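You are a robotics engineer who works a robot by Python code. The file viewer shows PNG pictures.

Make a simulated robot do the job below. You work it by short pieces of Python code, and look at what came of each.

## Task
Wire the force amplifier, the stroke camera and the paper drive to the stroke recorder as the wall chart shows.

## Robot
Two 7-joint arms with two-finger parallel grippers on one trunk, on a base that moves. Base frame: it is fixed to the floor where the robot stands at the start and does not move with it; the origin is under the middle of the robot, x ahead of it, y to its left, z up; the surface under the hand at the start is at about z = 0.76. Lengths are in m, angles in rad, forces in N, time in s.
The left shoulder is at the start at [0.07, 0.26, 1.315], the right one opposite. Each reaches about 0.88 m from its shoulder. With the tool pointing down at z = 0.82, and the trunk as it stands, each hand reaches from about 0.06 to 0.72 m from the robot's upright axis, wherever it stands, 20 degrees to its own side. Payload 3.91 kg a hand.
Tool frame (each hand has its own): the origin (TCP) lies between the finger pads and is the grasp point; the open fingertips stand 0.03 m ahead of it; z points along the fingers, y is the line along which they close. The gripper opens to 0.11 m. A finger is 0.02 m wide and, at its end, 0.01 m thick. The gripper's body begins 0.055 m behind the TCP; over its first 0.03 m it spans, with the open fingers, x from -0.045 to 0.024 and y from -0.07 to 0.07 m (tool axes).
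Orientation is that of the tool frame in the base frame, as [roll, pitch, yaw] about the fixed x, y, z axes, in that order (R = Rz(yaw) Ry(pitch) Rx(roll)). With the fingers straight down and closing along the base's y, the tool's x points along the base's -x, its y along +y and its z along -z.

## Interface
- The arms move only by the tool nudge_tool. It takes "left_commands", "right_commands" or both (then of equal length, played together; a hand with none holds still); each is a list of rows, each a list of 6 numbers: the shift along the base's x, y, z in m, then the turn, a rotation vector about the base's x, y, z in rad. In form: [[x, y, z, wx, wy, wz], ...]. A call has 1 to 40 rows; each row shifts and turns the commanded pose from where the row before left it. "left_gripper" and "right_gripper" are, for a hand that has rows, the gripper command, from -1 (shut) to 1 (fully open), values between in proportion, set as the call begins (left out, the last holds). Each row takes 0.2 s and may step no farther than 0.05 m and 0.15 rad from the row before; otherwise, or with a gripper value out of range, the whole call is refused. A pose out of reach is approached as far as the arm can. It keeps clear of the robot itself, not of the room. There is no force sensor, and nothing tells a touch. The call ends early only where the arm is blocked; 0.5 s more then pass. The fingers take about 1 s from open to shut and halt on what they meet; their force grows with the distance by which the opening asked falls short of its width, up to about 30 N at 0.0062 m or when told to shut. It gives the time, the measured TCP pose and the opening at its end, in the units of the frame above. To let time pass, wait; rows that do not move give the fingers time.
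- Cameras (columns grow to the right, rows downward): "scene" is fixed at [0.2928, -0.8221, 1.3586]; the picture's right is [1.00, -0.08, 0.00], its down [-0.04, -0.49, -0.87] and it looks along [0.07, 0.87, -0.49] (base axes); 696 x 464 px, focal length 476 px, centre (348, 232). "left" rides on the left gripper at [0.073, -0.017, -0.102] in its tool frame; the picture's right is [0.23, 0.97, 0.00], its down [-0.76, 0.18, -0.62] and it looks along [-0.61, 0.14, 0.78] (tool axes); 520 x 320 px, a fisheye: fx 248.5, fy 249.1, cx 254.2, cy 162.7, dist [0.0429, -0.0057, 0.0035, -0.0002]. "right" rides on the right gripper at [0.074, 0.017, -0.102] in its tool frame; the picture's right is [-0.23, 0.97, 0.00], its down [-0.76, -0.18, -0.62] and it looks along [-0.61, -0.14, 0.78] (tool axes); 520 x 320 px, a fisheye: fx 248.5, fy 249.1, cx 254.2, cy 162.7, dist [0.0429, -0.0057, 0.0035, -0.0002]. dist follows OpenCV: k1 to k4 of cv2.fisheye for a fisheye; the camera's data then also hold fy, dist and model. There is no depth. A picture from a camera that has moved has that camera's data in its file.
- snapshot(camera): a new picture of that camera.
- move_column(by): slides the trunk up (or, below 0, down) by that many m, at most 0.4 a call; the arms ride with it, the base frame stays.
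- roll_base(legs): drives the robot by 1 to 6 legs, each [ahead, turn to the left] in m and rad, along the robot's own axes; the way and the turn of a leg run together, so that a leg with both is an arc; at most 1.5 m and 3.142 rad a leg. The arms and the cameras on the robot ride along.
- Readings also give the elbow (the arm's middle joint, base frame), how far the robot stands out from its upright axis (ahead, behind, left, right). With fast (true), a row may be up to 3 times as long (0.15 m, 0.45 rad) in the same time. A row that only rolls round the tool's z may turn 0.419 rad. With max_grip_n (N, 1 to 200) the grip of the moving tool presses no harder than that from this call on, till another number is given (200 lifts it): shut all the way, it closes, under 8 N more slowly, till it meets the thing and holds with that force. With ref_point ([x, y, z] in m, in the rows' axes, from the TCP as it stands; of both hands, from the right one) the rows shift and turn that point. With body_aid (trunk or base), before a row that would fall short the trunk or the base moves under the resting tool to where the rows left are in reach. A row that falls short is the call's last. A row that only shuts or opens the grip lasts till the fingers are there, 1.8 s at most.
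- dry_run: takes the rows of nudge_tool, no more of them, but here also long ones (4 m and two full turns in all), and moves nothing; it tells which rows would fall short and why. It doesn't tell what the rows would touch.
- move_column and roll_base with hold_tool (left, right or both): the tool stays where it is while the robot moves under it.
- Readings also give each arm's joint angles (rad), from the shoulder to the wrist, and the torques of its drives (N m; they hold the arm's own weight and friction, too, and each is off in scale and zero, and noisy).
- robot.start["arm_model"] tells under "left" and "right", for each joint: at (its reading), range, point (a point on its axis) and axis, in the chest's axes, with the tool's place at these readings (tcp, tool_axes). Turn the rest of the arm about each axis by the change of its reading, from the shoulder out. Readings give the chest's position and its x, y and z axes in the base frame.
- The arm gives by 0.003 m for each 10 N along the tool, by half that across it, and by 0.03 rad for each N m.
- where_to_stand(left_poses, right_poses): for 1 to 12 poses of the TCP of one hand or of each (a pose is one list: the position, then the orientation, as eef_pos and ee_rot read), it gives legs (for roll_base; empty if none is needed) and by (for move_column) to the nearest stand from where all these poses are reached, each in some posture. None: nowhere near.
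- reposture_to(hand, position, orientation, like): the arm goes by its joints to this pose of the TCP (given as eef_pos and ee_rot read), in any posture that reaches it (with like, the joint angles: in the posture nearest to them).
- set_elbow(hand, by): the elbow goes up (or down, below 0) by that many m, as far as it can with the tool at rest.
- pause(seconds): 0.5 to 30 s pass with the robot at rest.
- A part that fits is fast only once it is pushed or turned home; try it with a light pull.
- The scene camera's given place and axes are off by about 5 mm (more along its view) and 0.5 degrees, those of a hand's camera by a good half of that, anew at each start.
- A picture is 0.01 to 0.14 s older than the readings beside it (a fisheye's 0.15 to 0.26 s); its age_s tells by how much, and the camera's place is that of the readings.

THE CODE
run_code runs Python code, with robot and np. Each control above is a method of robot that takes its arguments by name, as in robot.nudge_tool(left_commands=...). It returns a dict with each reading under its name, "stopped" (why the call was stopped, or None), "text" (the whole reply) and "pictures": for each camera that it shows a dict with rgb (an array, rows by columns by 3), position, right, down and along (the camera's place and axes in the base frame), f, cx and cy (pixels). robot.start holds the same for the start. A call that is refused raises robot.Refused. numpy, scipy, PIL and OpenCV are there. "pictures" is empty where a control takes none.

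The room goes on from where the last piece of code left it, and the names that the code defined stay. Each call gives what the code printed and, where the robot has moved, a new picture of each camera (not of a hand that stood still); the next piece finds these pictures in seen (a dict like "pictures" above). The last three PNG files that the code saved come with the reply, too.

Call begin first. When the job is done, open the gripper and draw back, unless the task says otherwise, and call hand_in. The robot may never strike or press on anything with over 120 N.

Request:
begin()

```text
The code runs in /workdir/runs/start0.
time_s: 0.0
left_eef_pos: [0.5633, 0.2629, 1.1615]
left_ee_rot: [-3.141, -0.001, 3.141]
left_finger_gap: 0.1099
left_joint angles: [2.012, 0.522, -1.963, 1.602, -1.396, 0.374, 2.609]
left_joint torques: [20.07, -2.9, 6.77, -2.53, 0.19, 0.02, -0.18]
left_elbow: [0.3855, 0.4247, 1.45]
right_eef_pos: [0.6138, -0.1508, 1.0712]
right_ee_rot: [3.141, 0.0, 3.141]
right_finger_gap: 0.11
right_joint angles: [1.777, 0.206, -1.937, 1.241, -1.328, 0.295, 2.604]
right_joint torques: [34.6, 3.33, 9.91, 0.2, -0.18, 0.28, -0.06]
right_elbow: [0.4401, -0.3098, 1.3805]
trunk travel left (down, up): [-0.825, 0.115]
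robot x, y, heading: [-0.0011, -0.0013, -0.0]
stands out: [0.667, 0.284, 0.503, 0.39]
chest position: [0.0004, 0.0003, 1.3155]
chest axes: [[1.0, 0.0, -0.0002], [0.0, 1.0, -0.0001], [0.0002, 0.0001, 1.0]]
at 0 s; pictures: scene, right, left
```

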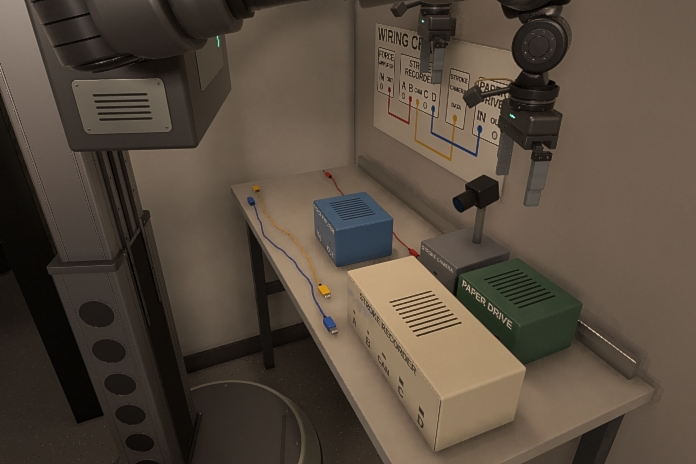

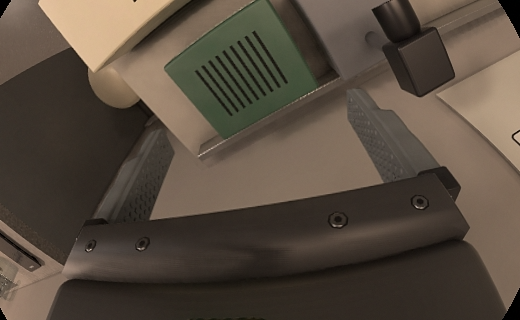

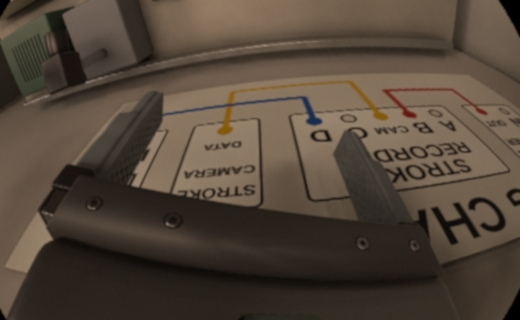

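```python
import numpy as np, cv2, json
from PIL import Image
s=robot.start
print(s.keys())
for k,v in s.items():
    if k not in('pictures','text'): print(k,v)
for c,p in s['pictures'].items():
    print(c,{k:(v if k!='rgb' else v.shape) for k,v in p.items()})
im=s['pictures']['scene']['rgb']
Image.fromarray(im).resize((1392*1,928),Image.LANCZOS).save('a.png')
Image.fromarray(im[10:200,360:530]).resize((170*6,190*6),Image.LANCZOS).save('b.png')
```

```text
dict_keys(['stopped', 'text', 'time_s', 'left_eef_pos', 'left_ee_rot', 'left_finger_gap', 'left_joint angles', 'left_joint torques', 'left_elbow', 'right_eef_pos', 'right_ee_rot', 'right_finger_gap', 'right_joint angles', 'right_joint torques', 'right_elbow', 'trunk travel left (down, up)', 'robot x, y, heading', 'stands out', 'chest position', 'chest axes', 'pictures', 'arm_model'])
stopped None
time_s 0.0
left_eef_pos [0.5633, 0.2629, 1.1615]
left_ee_rot [-3.141, -0.001, 3.141]
left_finger_gap 0.1099
left_joint angles [2.012, 0.522, -1.963, 1.602, -1.396, 0.374, 2.609]
left_joint torques [20.07, -2.9, 6.77, -2.53, 0.19, 0.02, -0.18]
left_elbow [0.3855, 0.4247, 1.45]
right_eef_pos [0.6138, -0.1508, 1.0712]
right_ee_rot [3.141, 0.0, 3.141]
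right_finger_gap 0.11
right_joint angles [1.777, 0.206, -1.937, 1.241, -1.328, 0.295, 2.604]
right_joint torques [34.6, 3.33, 9.91, 0.2, -0.18, 0.28, -0.06]
right_elbow [0.4401, -0.3098, 1.3805]
trunk travel left (down, up) [-0.825, 0.115]
robot x, y, heading [-0.0011, -0.0013, -0.0]
stands out [0.667, 0.284, 0.503, 0.39]
chest position [0.0004, 0.0003, 1.3155]
chest axes [[1.0, 0.0, -0.0002], [0.0, 1.0, -0.0001], [0.0002, 0.0001, 1.0]]
arm_model {'left': {'at': [2.01149, 0.52203, -1.96367, 1.60256, -1.39679, 0.37402, 2.60909], 'range': [[-1.15192, 2.96706], [-0.40143, 2.56563], [-2.56563, 2.56563], [0.03491, 2.51327], [-1.46608, 1.46608], [-2.00713, 2.00713], [-3.00197, 3.00197]], 'point': [[0.0697, 0.1877, 0.0001], [0.0697, 0.2601, 0.0001], [0.1587, 0.3167, 0.0421], [0.3843, 0.4239, 0.1355], [0.5379, 0.2491, 0.1094], [0.5623, 0.2635, 0.0372], [0.5623, 0.2635, -0.0178]], 'axis': [[0.0, -1.0, -0.0001], [-0.4268, -0.0001, 0.9043], [-0.7839, -0.4986, -0.37], [0.2217, 0.3319, -0.9169], [-0.8019, -0.4729, -0.3651], [-0.508, 0.8614, 0.0002], [0.0004, 0.0, 1.0]], 'slides': [False, False, False, False, False, False, False], 'tcp': [0.5622, 0.2635, -0.1528], 'tool_axes': [[-1.0, -0.0003, 0.0004], [-0.0003, 1.0, 0.0], [-0.0004, 0.0, -1.0]]}, 'right': {'at': [1.77587, 0.20665, -1.93749, 1.24145, -1.32837, 0.29409, 2.60473], 'range': [[-1.15192, 2.96706], [-0.40143, 2.56563], [-2.56563, 2.56563], [0.03491, 2.51327], [-1.46608, 1.46608], [-2.00713, 2.00713], [-3.00197, 3.00197]], 'point': [[0.0697, -0.1879, 0.0001], [0.0697, -0.2602, 0.0001], [0.1785, -0.2835, 0.0227], [0.4404, -0.3095, 0.0659], [0.595, -0.1395, 0.0214], [0.6143, -0.151, -0.0528], [0.6142, -0.151, -0.1078]], 'axis': [[0.0, -1.0, -0.0001], [0.2039, 0.0001, -0.979], [0.9582, -0.2052, 0.1995], [-0.1183, 0.3508, 0.929],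 [0.8224, -0.4897, 0.2896], [0.5118, 0.8591, -0.0008], [-0.0006, -0.0005, -1.0]], 'slides': [False, False, False, False, False, False, False], 'tcp': [0.6142, -0.1511, -0.2428], 'tool_axes': [[-1.0, 0.0005, 0.0006], [0.0005, 1.0, -0.0005], [-0.0006, -0.0005, -1.0]]}}
scene {'position': array([ 0.2928, -0.8221,  1.3586]), 'right': array([ 0.997 , -0.0774,  0.    ]), 'down': array([-0.0379, -0.4884, -0.8718]), 'along': array([ 0.0674,  0.8692, -0.4898]), 'f': 475.7, 'cx': 348.0, 'cy': 232.0, 'age_s': 0.04, 'rgb': (464, 696, 3)}
right {'position': array([ 0.541 , -0.1344,  1.1743]), 'right': array([ 0.2284,  0.9735, -0.0021]), 'down': array([ 0.7632, -0.1776,  0.6212]), 'along': array([ 0.6045, -0.1434, -0.7836]), 'f': 248.5, 'cx': 254.2, 'cy': 162.7, 'fy': 249.1, 'dist': array([ 0.0429, -0.0057,  0.0035, -0.0002]), 'model': 'fisheye', 'age_s': 0.206, 'rgb': (320, 520, 3)}
left {'position': array([0.488 , 0.2475, 1.2654]), 'right': array([-0.2268,  0.974 ,  0.0012]), 'down': array([0.7629, 0.1769, 0.6218]), 'along': array([ 0.6054,  0.142 , -0.7832]), 'f': 248.5, 'cx': 254.2, 'cy': 162.7, 'fy': 249.1, 'dist': array([ 0.0429, -0.0057,  0.0035, -0.0002]), 'model': 'fisheye', 'age_s': 0.179, 'rgb': (320, 520, 3)}
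at 0 s; pictures: a.png, b.png
```

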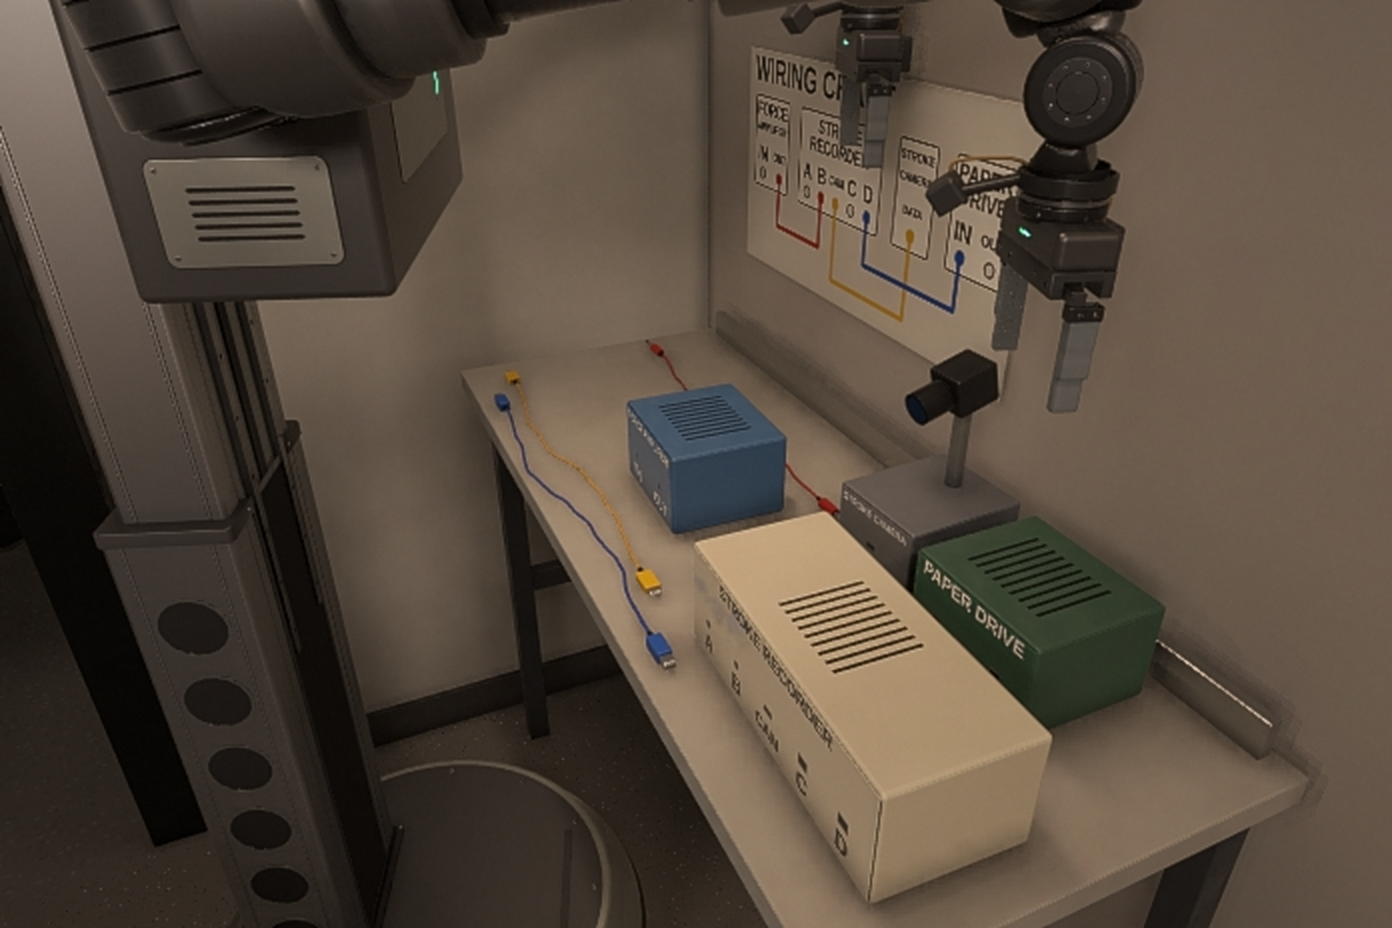

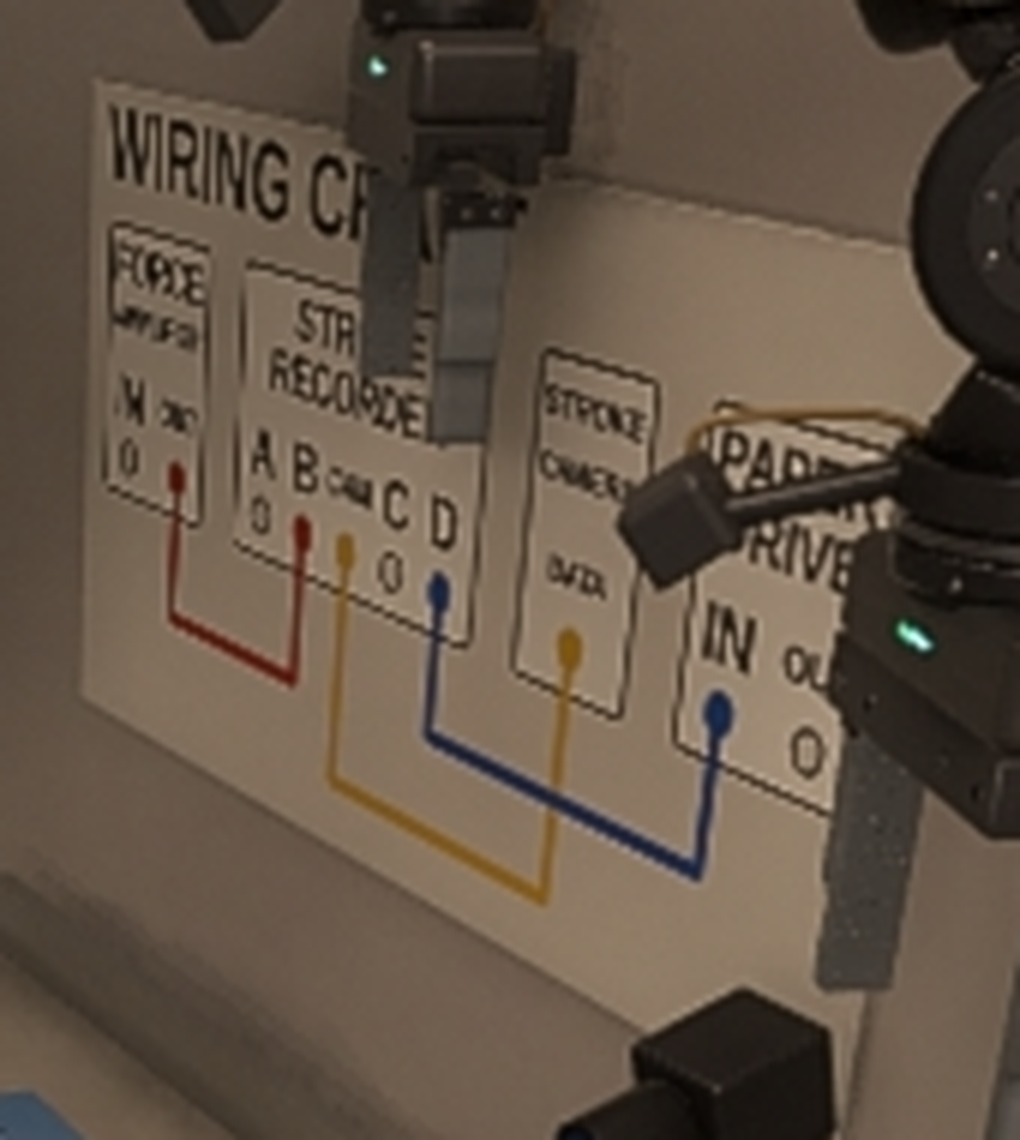

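```python
from scipy.spatial.transform import Rotation as Rot
np.set_printoptions(precision=4,suppress=True,linewidth=150)
def ray(p,u,v):
    if p.get('model')=='fisheye':
        K=np.array([[p['f'],0,p['cx']],[0,p['fy'],p['cy']],[0,0,1.]])
        xd=(u-p['cx'])/p['f']; yd=(v-p['cy'])/p['fy']
        td=np.hypot(xd,yd); k=p['dist']; t=td
        for i in range(20):
            f=t*(1+k[0]*t**2+k[1]*t**4+k[2]*t**6+k[3]*t**8)-td
            df=1+3*k[0]*t**2+5*k[1]*t**4+7*k[2]*t**6+9*k[3]*t**8
            t-=f/df
        sc=np.sin(t)/max(td,1e-9)
        d=np.array([xd*sc,yd*sc,np.cos(t)])
    else:
        d=np.array([(u-p['cx'])/p['f'],(v-p['cy'])/p['f'],1])
    w=d[0]*p['right']+d[1]*p['down']+d[2]*p['along']
    return w/np.linalg.norm(w)
def proj(p,X):
    X=np.asarray(X,float); d=X-p['position']
    x=d@p['right'];y=d@p['down'];z=d@p['along']
    if p.get('model')=='fisheye':
        r=np.hypot(x,y); t=np.arctan2(r,z); k=p['dist']
        td=t*(1+k[0]*t**2+k[1]*t**4+k[2]*t**6+k[3]*t**8)
        r=np.maximum(r,1e-12)
        return np.stack([p['cx']+p['f']*td*x/r,p['cy']+p['fy']*td*y/r],-1)
    return np.stack([p['cx']+p['f']*x/z,p['cy']+p['f']*y/z],-1)
def onz(p,u,v,z):
    d=ray(p,u,v); return p['position']+d*(z-p['position'][2])/d[2]
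def onplane(p,u,v,P,n):
    d=ray(p,u,v); return p['position']+d*((np.asarray(P)-p['position'])@n)/(d@n)
def tri(obs):
    A=np.zeros((3,3));b=np.zeros(3)
    for p,u,v in obs:
        d=ray(p,u,v);M=np.eye(3)-np.outer(d,d);A+=M;b+=M@p['position']
    X=np.linalg.solve(A,b)
    return X,[np.round(proj(p,X)-[u,v],1) for p,u,v in obs]
S0=s['pictures']['scene']
def h(u,v): return ((u+.5)/2-.5,(v+.5)/2-.5)
for n,(u,v) in dict(tableFL=(462,372),tableBL=(712,330),tableBR=(1305,775),tableFront=(780,915),recFR=(871,903),recBR=(1029,840),recFL=(697,645),ampFR=(675,533),ampBR=(783,511),ampFL=(629,470),pdFR=(1047,729),pdBR=(1142,690),y1=(512,377),y2=(650,581),b1=(502,402),b2=(660,648),r1=(656,350),r2=(828,506)).items():
    print(n,onz(S0,*h(u,v),0.76))
for n,(u,v) in dict(recFR=(881,797),recBR=(1050,737),recFL=(696,544),recBL=(826,513)).items():
    print(n,[onz(S0,*h(u,v),z) for z in (0.85,0.86,0.87)])
for n,(u,v) in dict(pdFR=(1039,653),pdBR=(1164,607),pdFL=(917,550),pdBL=(1034,517),camFL=(843,484),camFR=(922,540),camBR=(1018,503),ampFR=(675,457),ampFL=(628,402),ampBR=(786,438),ampBL=(727,384)).items():
    print(n,[onz(S0,*h(u,v),z) for z in (0.84,0.85,0.86)])
Image.fromarray(im[160:464,220:660]).resize((440*3,304*3),Image.LANCZOS).save('a.png')
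```

```text
tableFL [0.0347 0.5608 0.76  ]
tableBL [0.4381 0.708  0.76  ]
tableBR [ 0.8283 -0.3116  0.76  ]
tableFront [ 0.3836 -0.4035  0.76  ]
recFR [ 0.4491 -0.3992  0.76  ]
recBR [ 0.5806 -0.3559  0.76  ]
recFL [ 0.3483 -0.1127  0.76  ]
ampFR [0.3385 0.0833 0.76  ]
ampBR [0.4684 0.1204 0.76  ]
ampFL [0.2885 0.2326 0.76  ]
pdFR [ 0.6396 -0.2458  0.76  ]
pdBR [ 0.7443 -0.2057  0.76  ]
y1 [0.1138 0.5357 0.76  ]
y2 [ 0.3069 -0.0061  0.76  ]
b1 [0.1074 0.4471 0.76  ]
b2 [ 0.3127 -0.1143  0.76  ]
r1 [0.3387 0.6263 0.76  ]
r2 [0.5236 0.1274 0.76  ]
recFR [array([ 0.4512, -0.3845,  0.85  ]), array([ 0.4481, -0.3931,  0.86  ]), array([ 0.445 , -0.4018,  0.87  ])]
recBR [array([ 0.5865, -0.3403,  0.85  ]), array([ 0.5807, -0.3498,  0.86  ]), array([ 0.5749, -0.3592,  0.87  ])]
recFL [array([ 0.3504, -0.0733,  0.85  ]), array([ 0.3493, -0.088 ,  0.86  ]), array([ 0.3481, -0.1027,  0.87  ])]
recBL [array([ 0.4843, -0.0284,  0.85  ]), array([ 0.4806, -0.044 ,  0.86  ]), array([ 0.4768, -0.0596,  0.87  ])]
pdFR [array([ 0.6206, -0.2393,  0.84  ]), array([ 0.6143, -0.2505,  0.85  ]), array([ 0.608 , -0.2618,  0.86  ])]
pdBR [array([ 0.7539, -0.1884,  0.84  ]), array([ 0.745 , -0.2007,  0.85  ]), array([ 0.7361, -0.2129,  0.86  ])]
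pdFL [array([ 0.5621, -0.0851,  0.84  ]), array([ 0.5569, -0.0993,  0.85  ]), array([ 0.5517, -0.1136,  0.86  ])]
pdBL [array([ 0.6967, -0.0366,  0.84  ]), array([ 0.689 , -0.0517,  0.85  ]), array([ 0.6812, -0.0668,  0.86  ])]
camFL [array([0.5177, 0.0434, 0.84  ]), array([0.5133, 0.0267, 0.85  ]), array([0.509, 0.01 , 0.86 ])]
camFR [array([ 0.5718, -0.0687,  0.84  ]), array([ 0.5664, -0.0832,  0.85  ]), array([ 0.561 , -0.0977,  0.86  ])]
camBR [array([ 0.6906, -0.009 ,  0.84  ]), array([ 0.6829, -0.0247,  0.85  ]), array([ 0.6753, -0.0403,  0.86  ])]
ampFR [array([0.3413, 0.1173, 0.84  ]), array([0.3404, 0.0992, 0.85  ]), array([0.3394, 0.0811, 0.86  ])]
ampFL [array([0.2905, 0.2652, 0.84  ]), array([0.2906, 0.2443, 0.85  ]), array([0.2906, 0.2233, 0.86  ])]
ampBR [array([0.4735, 0.1533, 0.84  ]), array([0.4701, 0.1345, 0.85  ]), array([0.4666, 0.1156, 0.86  ])]
ampBL [array([0.4207, 0.3098, 0.84  ]), array([0.4182, 0.288 , 0.85  ]), array([0.4157, 0.2662, 0.86  ])]
at 0 s; pictures: a.png
```

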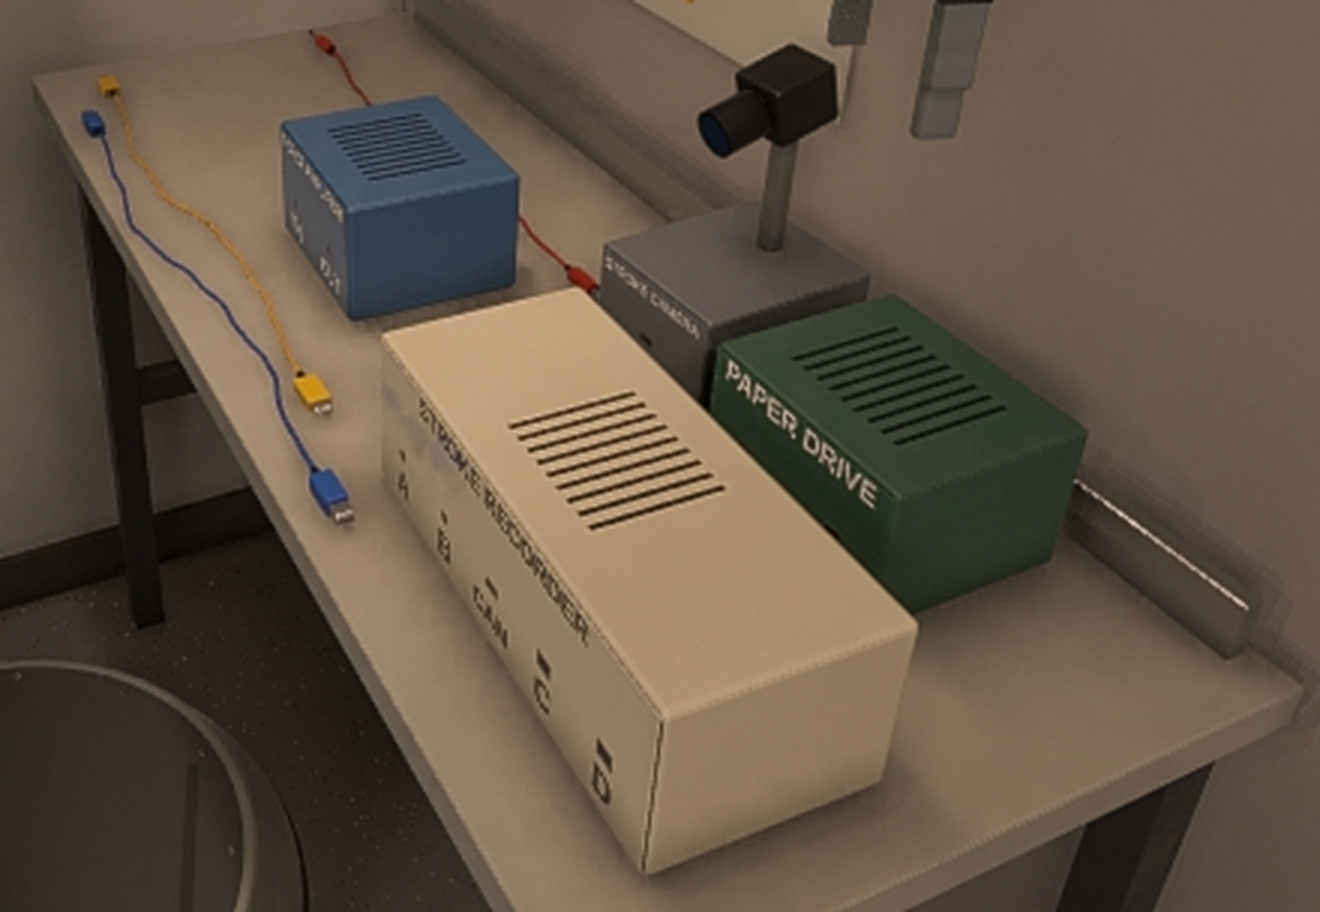

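```python
TH=np.radians(20)
def Rz(a): return Rot.from_rotvec([0,0,a]).as_matrix()
def Ry(a): return Rot.from_rotvec([0,a,0]).as_matrix()
def Rx(a): return Rot.from_rotvec([a,0,0]).as_matrix()
RT=Rz(TH)
def W(u,v=None,z=None):
    return RT@(np.array(u,float) if v is None else np.array([u,v,z],float))
def T(X): return np.asarray(X)@RT
RD=np.diag([-1.,1,-1])
D=np.radians
def ori(yaw=0,pitch=0,roll=0):
    # degrees in the table frame; pitch>0: fingers point forward (+u) 
    return RT@Rz(D(yaw))@Ry(-D(pitch))@Rx(D(roll))@RD
last=s
def pose(hd,r=None):
    r=r or last
    return np.array(r[hd+'_eef_pos']),Rot.from_euler('xyz',r[hd+'_ee_rot']).as_matrix()
cmd={hd:pose(hd) for hd in('left','right')}
def mkrows(p0,R0,p1,R1,n=None,step=0.03,rstep=0.12):
    dp=p1-p0; dr=Rot.from_matrix(R1@R0.T).as_rotvec()
    m=max(1,int(np.ceil(max(np.linalg.norm(dp)/step,np.linalg.norm(dr)/rstep))))
    n=max(n or 1,m)
    return [list(map(float,np.r_[dp/n,dr/n]))]*n
def status(r=None):
    r=r or last
    for hd in('left','right'):
        p,R=pose(hd,r)
        e=Rot.from_matrix(RT.T@R@RD).as_euler('ZYX',degrees=True)*[1,-1,1]
        print(hd,'T',T(p),'ypr',np.round(e,1),'gap',r[hd+'_finger_gap'],'err mm',np.round(T(p-cmd[hd][0])*1000,1),'q',r[hd+'_joint angles'],'elb',T(r[hd+'_elbow']))
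    if r['stopped']: print('STOPPED',r['stopped'])
def go(hd,p=None,R=None,grip=None,step=0.03,rstep=0.12,n=None,**kw):
    global last
    p0,R0=cmd[hd]
    p1=p0 if p is None else W(p); R1=R0 if R is None else R
    rows=mkrows(p0,R0,p1,R1,n,step,rstep)
    while rows:
        a={hd+'_commands':rows[:40]}; rows=rows[40:]
        if grip is not None: a[hd+'_gripper']=grip
        last=robot.nudge_tool(**a,**kw)
        if last['stopped']:
            print('STOPPED',last['stopped']); cmd[hd]=pose(hd); return last
    cmd[hd]=(p1,R1)
    return last
def dry(hd,p,R):
    p0,R0=cmd[hd]
    r=robot.dry_run(**{hd+'_commands':mkrows(p0,R0,W(p),R)})
    print(r['text'])
def save(name,p,scale=2,box=None,flip=False,gain=1.0):
    a=p['rgb']
    if box: a=a[max(box[1],0):box[3],max(box[0],0):box[2]]
    a=np.clip(a.astype(float)*gain,0,255).astype(np.uint8)
    if flip:a=a[::-1,::-1]
    Image.fromarray(a).resize((int(a.shape[1]*scale),int(a.shape[0]*scale)),Image.BICUBIC).save(name)
status()
dry('left',[0.36,0.25,1.05],ori())
dry('right',[0.44,-0.30,1.07],ori())
```

```text
left T [0.6192 0.0544 1.1615] ypr [-20.   -0.1  -0. ] gap 0.1099 err mm [0. 0. 0.] q [2.012, 0.522, -1.963, 1.602, -1.396, 0.374, 2.609] elb [0.5075 0.2672 1.45  ]
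right T [ 0.5252 -0.3516  1.0712] ypr [-20.  -0.   0.] gap 0.11 err mm [0. 0. 0.] q [1.777, 0.206, -1.937, 1.241, -1.328, 0.295, 2.604] elb [ 0.3076 -0.4416  1.3805]
left hand would fall short: row 5, 6, 7, 8, 9, 10, 11, 12 (row 5: joint 5, 7 at its end (1 is at the shoulder); short by 0.02 m and 0.017 rad; the last pose is in reach with the trunk moved by -0.35 m; with body_aid the robot looks for a place from which the rows are in reach)
every row is in reach
at 0 s; pictures: scene
```

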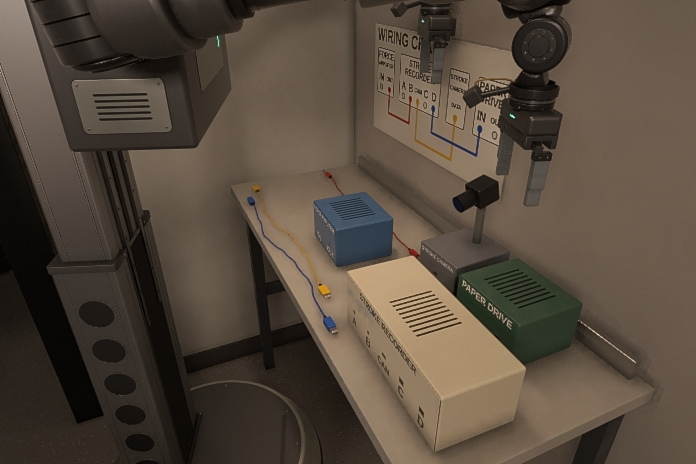

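```python
from scipy.optimize import least_squares
AM=s['arm_model']
def fk(hd,q,r=None,chest=None,full=False):
    m=AM[hd]; r=r or last
    R=np.eye(3);t=np.zeros(3);pts=[]
    for i in range(7):
        a=np.array(m['axis'][i]);a=a/np.linalg.norm(a);P=np.array(m['point'][i])
        pts.append(R@P+t)
        Ri=Rot.from_rotvec(a*(q[i]-m['at'][i])).as_matrix()
        t=R@(P-Ri@P)+t;R=R@Ri
    p=R@np.array(m['tcp'])+t;Rt=R@np.array(m['tool_axes']).T
    if chest is None: C=np.array(r['chest axes']).T;c=np.array(r['chest position'])
    else: c,C=chest
    if full: return C@p+c,C@Rt,[C@x+c for x in pts]
    return C@p+c,C@Rt
def ik(hd,p,R,q0,chest=None,wm=0.002):
    rg=np.array(AM[hd]['range']);mid=rg.mean(1);hw=(rg[:,1]-rg[:,0])/2
    def f(q):
        pp,RR=fk(hd,q,chest=chest)
        return np.r_[(pp-p),0.3*Rot.from_matrix(RR@R.T).as_rotvec(),wm*((q-mid)/hw)**3]
    r=least_squares(f,np.clip(q0,rg[:,0]+1e-3,rg[:,1]-1e-3),bounds=(rg[:,0],rg[:,1]),max_nfev=80)
    q=r.x
    return q,np.linalg.norm(r.fun[:6]),np.min(np.minimum(q-rg[:,0],rg[:,1]-q))
for hd in('left','right'):
    print(fk(hd,s[hd+'_joint angles']))
rng=np.random.default_rng(0)
def iks(hd,p,R,chest=None,n=12):
    rg=np.array(AM[hd]['range']);out=[]
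    for i in range(n):
        q,e,m=ik(hd,W(p),R,rng.uniform(rg[:,0],rg[:,1]) if i else np.array(last[hd+'_joint angles']),chest)
        if e<1.5e-3 and not any(np.abs(q-o[0]).max()<0.3 for o in out): out.append((q,m))
    return out
for hd,p in(('left',[0.36,0.25,1.05]),('left',[0.3,0.2,0.8]),('right',[0.27,-0.45,0.82]),('right',[0.46,-0.35,0.82])):
    print(hd,p)
    for q,m in iks(hd,p,ori()): print('  ',np.round(q,2),round(m,2),T(fk(hd,q,full=True)[2][3]))
```

```text
(array([0.5629, 0.2635, 1.163 ]), array([[-1.    , -0.0002,  0.0008],
       [-0.0002,  1.    , -0.0014],
       [-0.0008, -0.0014, -1.    ]]))
(array([ 0.6148, -0.1502,  1.0733]), array([[-1.    , -0.0007, -0.    ],
       [-0.0007,  1.    ,  0.0006],
       [ 0.    ,  0.0006, -1.    ]]))
left [0.36, 0.25, 1.05]
left [0.3, 0.2, 0.8]
   [ 2.86  2.56  2.35  2.24  1.28 -1.75  0.01] 0.0 [0.1531 0.4229 0.9942]
   [ 1.21 -0.35  2.52  2.25  0.79 -0.89 -2.91] 0.04 [0.4263 0.0014 1.1658]
   [-0.48  0.32 -0.34  2.25  0.75 -1.73  0.06] 0.26 [0.0602 0.3719 0.9804]
right [0.27, -0.45, 0.82]
   [ 1.14  0.84 -1.81  1.81 -1.08 -0.41  2.13] 0.39 [ 0.1212 -0.5977  1.1939]
   [ 1.51 -0.25  2.49  1.85  0.66 -0.28  2.87] 0.07 [ 0.3496 -0.3239  1.2686]
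   [ 0.02  0.14 -0.01  1.87  0.42 -1.91 -0.74] 0.09 [-0.0033 -0.3302  0.9415]
right [0.46, -0.35, 0.82]
   [ 1.25  0.28 -1.84  1.18 -1.13 -0.16  2.13] 0.34 [ 0.2806 -0.4584  1.1898]
at 0 s; pictures: none, as the robot has not moved
```

```python
go('right',[0.44,-0.30,1.07],ori())
status()
P1=robot.snapshot(camera='right')
print(P1.keys())
P1=P1['pictures']['right']
save('a.png',P1,2.5,flip=True,gain=1.4)
```

```text
left T [0.619  0.0544 1.1615] ypr [-20.   -0.1  -0. ] gap 0.1099 err mm [-0.2 -0.   0. ] q [2.011, 0.522, -1.963, 1.6, -1.396, 0.374, 2.608] elb [0.5075 0.2672 1.45  ]
right T [ 0.4405 -0.3006  1.0709] ypr [-0.   0.2 -0.3] gap 0.11 err mm [ 0.5 -0.6  0.9] q [1.827, 0.3, -1.913, 1.759, -1.267, 0.185, 2.669] elb [ 0.2898 -0.4706  1.3996]
dict_keys(['stopped', 'text', 'taken', 'pictures'])
at 1 s; pictures: scene, right, a.png
```

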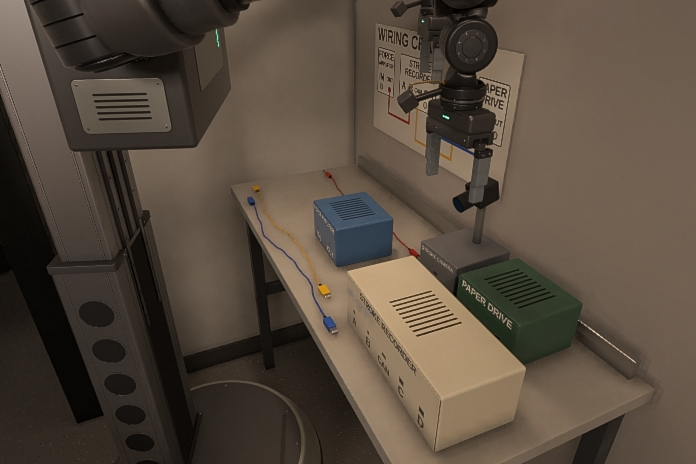

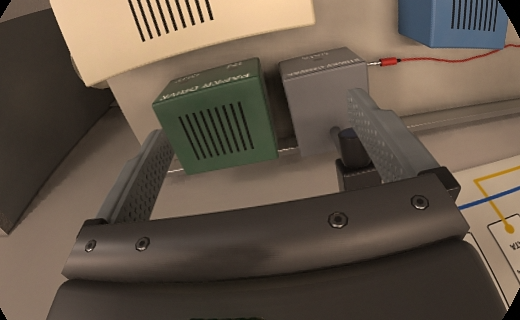

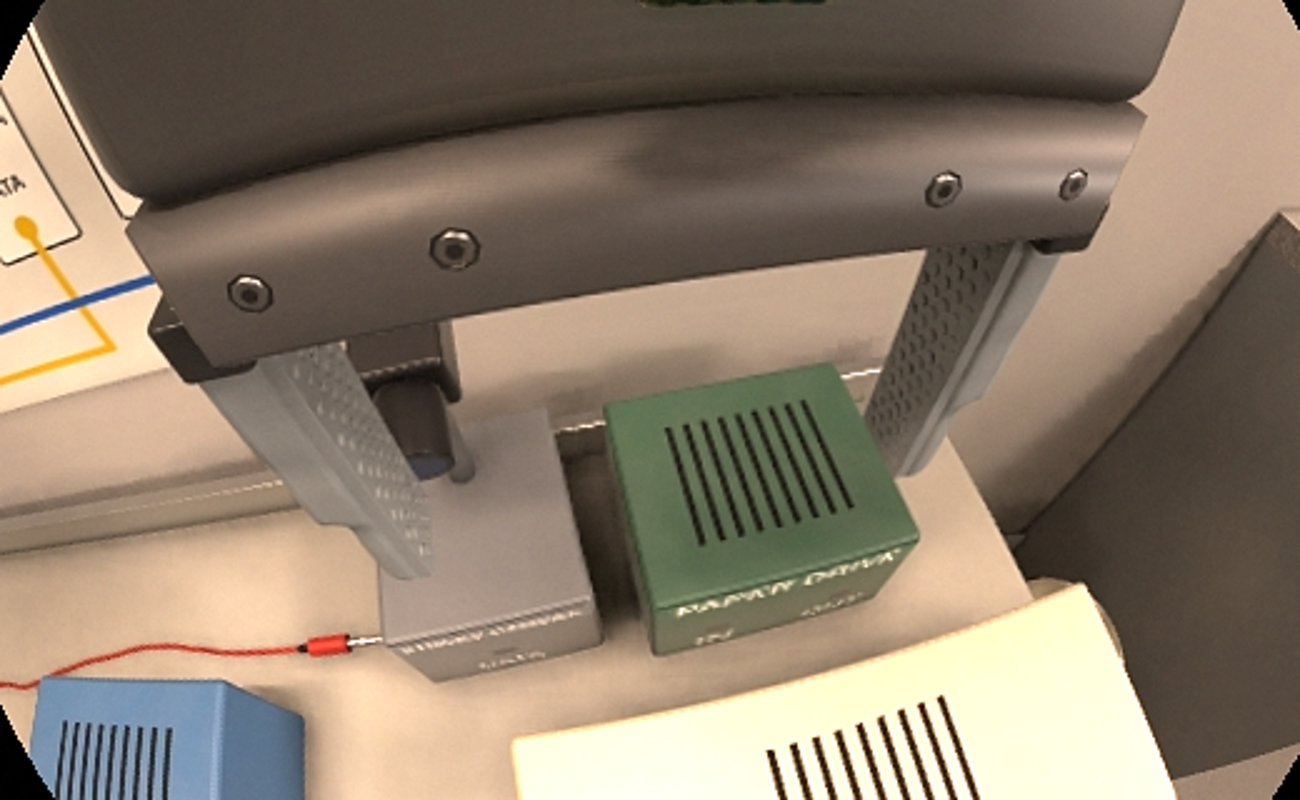

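```python
def snap(c):
    return robot.snapshot(camera=c)['pictures'][c]
go('right',[0.36,-0.33,0.97],ori())
status();P2=snap('right');save('a.png',P2,2.5,flip=True,gain=1.3)
dry('right',[0.24,-0.33,0.95],ori())
dry('right',[0.24,-0.18,0.92],ori())
```

```text
left T [0.6194 0.0539 1.1614] ypr [-20.   -0.1  -0. ] gap 0.1099 err mm [ 0.1 -0.5 -0.1] q [2.012, 0.522, -1.963, 1.6, -1.396, 0.375, 2.608] elb [0.5075 0.2672 1.45  ]
right T [ 0.3595 -0.3312  0.9707] ypr [ 0.1  0.1 -0.1] gap 0.11 err mm [-0.5 -1.2  0.7] q [1.651, 0.45, -2.007, 1.995, -1.176, -0.098, 2.731] elb [ 0.261  -0.5187  1.3279]
every row is in reach
right hand would fall short: row 4, 5, 6, 7 (row 4: joint 5, 7 at its end (1 is at the shoulder); short by 0.024 m and 0.0 rad; another posture of the arm reaches the last pose; with body_aid the robot looks for a place from which the rows are in reach)
at 3 s; pictures: scene, right, a.png
```

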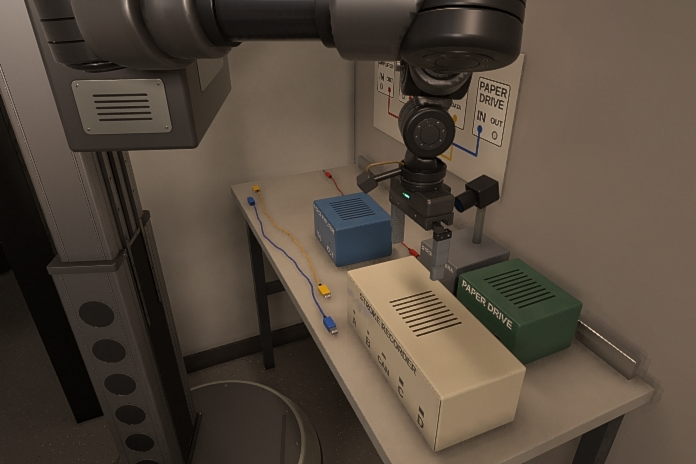

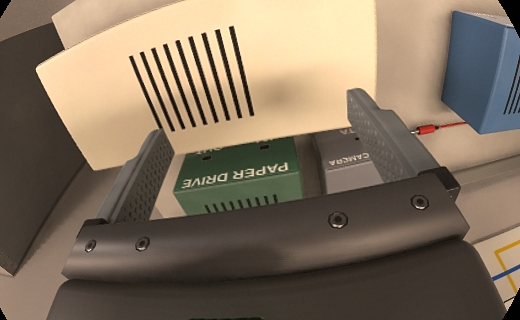

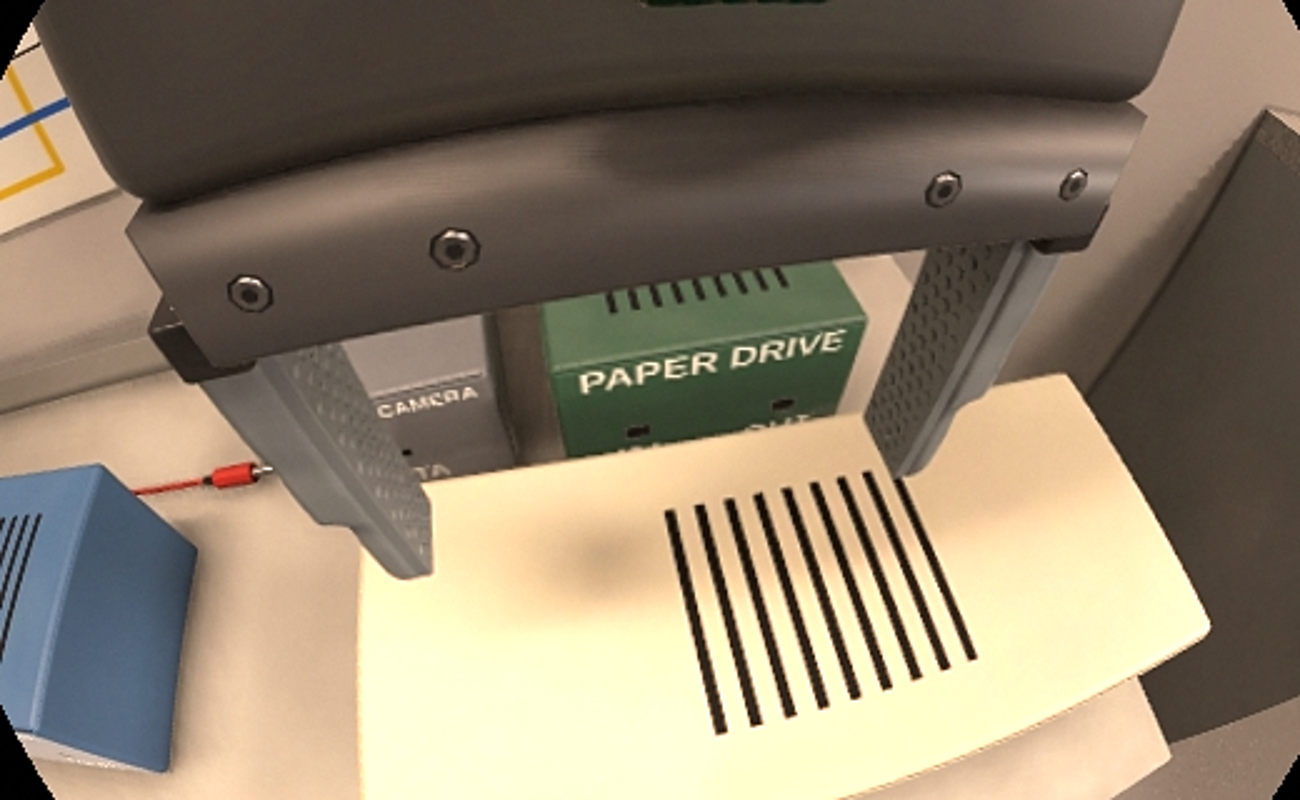

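```python
from PIL import ImageDraw
def rect(p,O,ex,ey,xr,yr,res=0.0005,grid=0.01,gain=1.0,label=True,stretch=False):
    # plane point = O + a*ex + b*ey (table frame); a runs along columns from xr[0] to xr[1], b along rows from yr[0] to yr[1]
    nx=int(abs(xr[1]-xr[0])/res)+1;ny=int(abs(yr[1]-yr[0])/res)+1
    a=np.linspace(xr[0],xr[1],nx);b=np.linspace(yr[0],yr[1],ny)
    A,B=np.meshgrid(a,b)
    X=(np.array(O,float)+A[...,None]*np.array(ex,float)+B[...,None]*np.array(ey,float))@RT.T
    uv=proj(p,X).astype(np.float32)
    out=cv2.remap(p['rgb'],uv[...,0],uv[...,1],cv2.INTER_CUBIC).astype(float)*gain
    if stretch:
        lo,hi=np.percentile(out,[0.3,99.7]);out=(out-lo)/(hi-lo)*255
    im=Image.fromarray(np.clip(out,0,255).astype(np.uint8));d=ImageDraw.Draw(im,'RGBA')
    if grid:
        for g in np.arange(np.ceil(min(xr)/grid-1e-6),max(xr)/grid+1e-6)*grid:
            x=(g-xr[0])/(xr[1]-xr[0])*(nx-1);d.line([(x,0),(x,ny)],fill=(0,255,255,60));d.text((x+2,2),'%d'%round(g*1000),fill=(0,255,255,255))
        for g in np.arange(np.ceil(min(yr)/grid-1e-6),max(yr)/grid+1e-6)*grid:
            y=(g-yr[0])/(yr[1]-yr[0])*(ny-1);d.line([(0,y),(nx,y)],fill=(0,255,255,60));d.text((2,y+2),'%d'%round(g*1000),fill=(0,255,255,255))
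    return im
def top(p,z,vr,ur,**k): return rect(p,[0,0,z],[0,1,0],[1,0,0],(max(vr),min(vr)),(max(ur),min(ur)),**k)
def front(p,u,vr,zr,**k): return rect(p,[u,0,0],[0,1,0],[0,0,1],(max(vr),min(vr)),(max(zr),min(zr)),**k)
def stack(ims,name,vert=True):
    if vert:
        o=Image.new('RGB',(max(i.width for i in ims),sum(i.height+4 for i in ims)));y=0
        for i in ims:o.paste(i,(0,y));y+=i.height+4
    else:
        o=Image.new('RGB',(sum(i.width+4 for i in ims),max(i.height for i in ims)));y=0
        for i in ims:o.paste(i,(y,0));y+=i.width+4
    o.save(name)
go('right',[0.24,-0.33,0.95],ori())
status();P3=snap('right');save('a.png',P3,2.5,flip=True,gain=1.2)
top(S0,0.76,(-0.65,0.6),(0.15,0.75),res=0.001,grid=0.05,gain=1.5).save('b.png')
top(P1,0.76,(-0.65,0.1),(0.3,0.75),res=0.0006,grid=0.05,gain=1.2).save('c.png')
```

```text
left T [0.6191 0.0543 1.1614] ypr [-20.   -0.1  -0. ] gap 0.1099 err mm [-0.1 -0.1 -0.1] q [1.997, 0.524, -1.967, 1.606, -1.386, 0.361, 2.613] elb [0.5091 0.2666 1.453 ]
right T [ 0.2395 -0.3309  0.951 ] ypr [ 0.1  0.2 -0.3] gap 0.11 err mm [-0.5 -0.9  1. ] q [1.569, 0.548, -2.101, 2.374, -1.187, -0.379, 2.974] elb [ 0.2344 -0.5496  1.3065]
at 4 s; pictures: scene, right, a.png, b.png, c.png
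```

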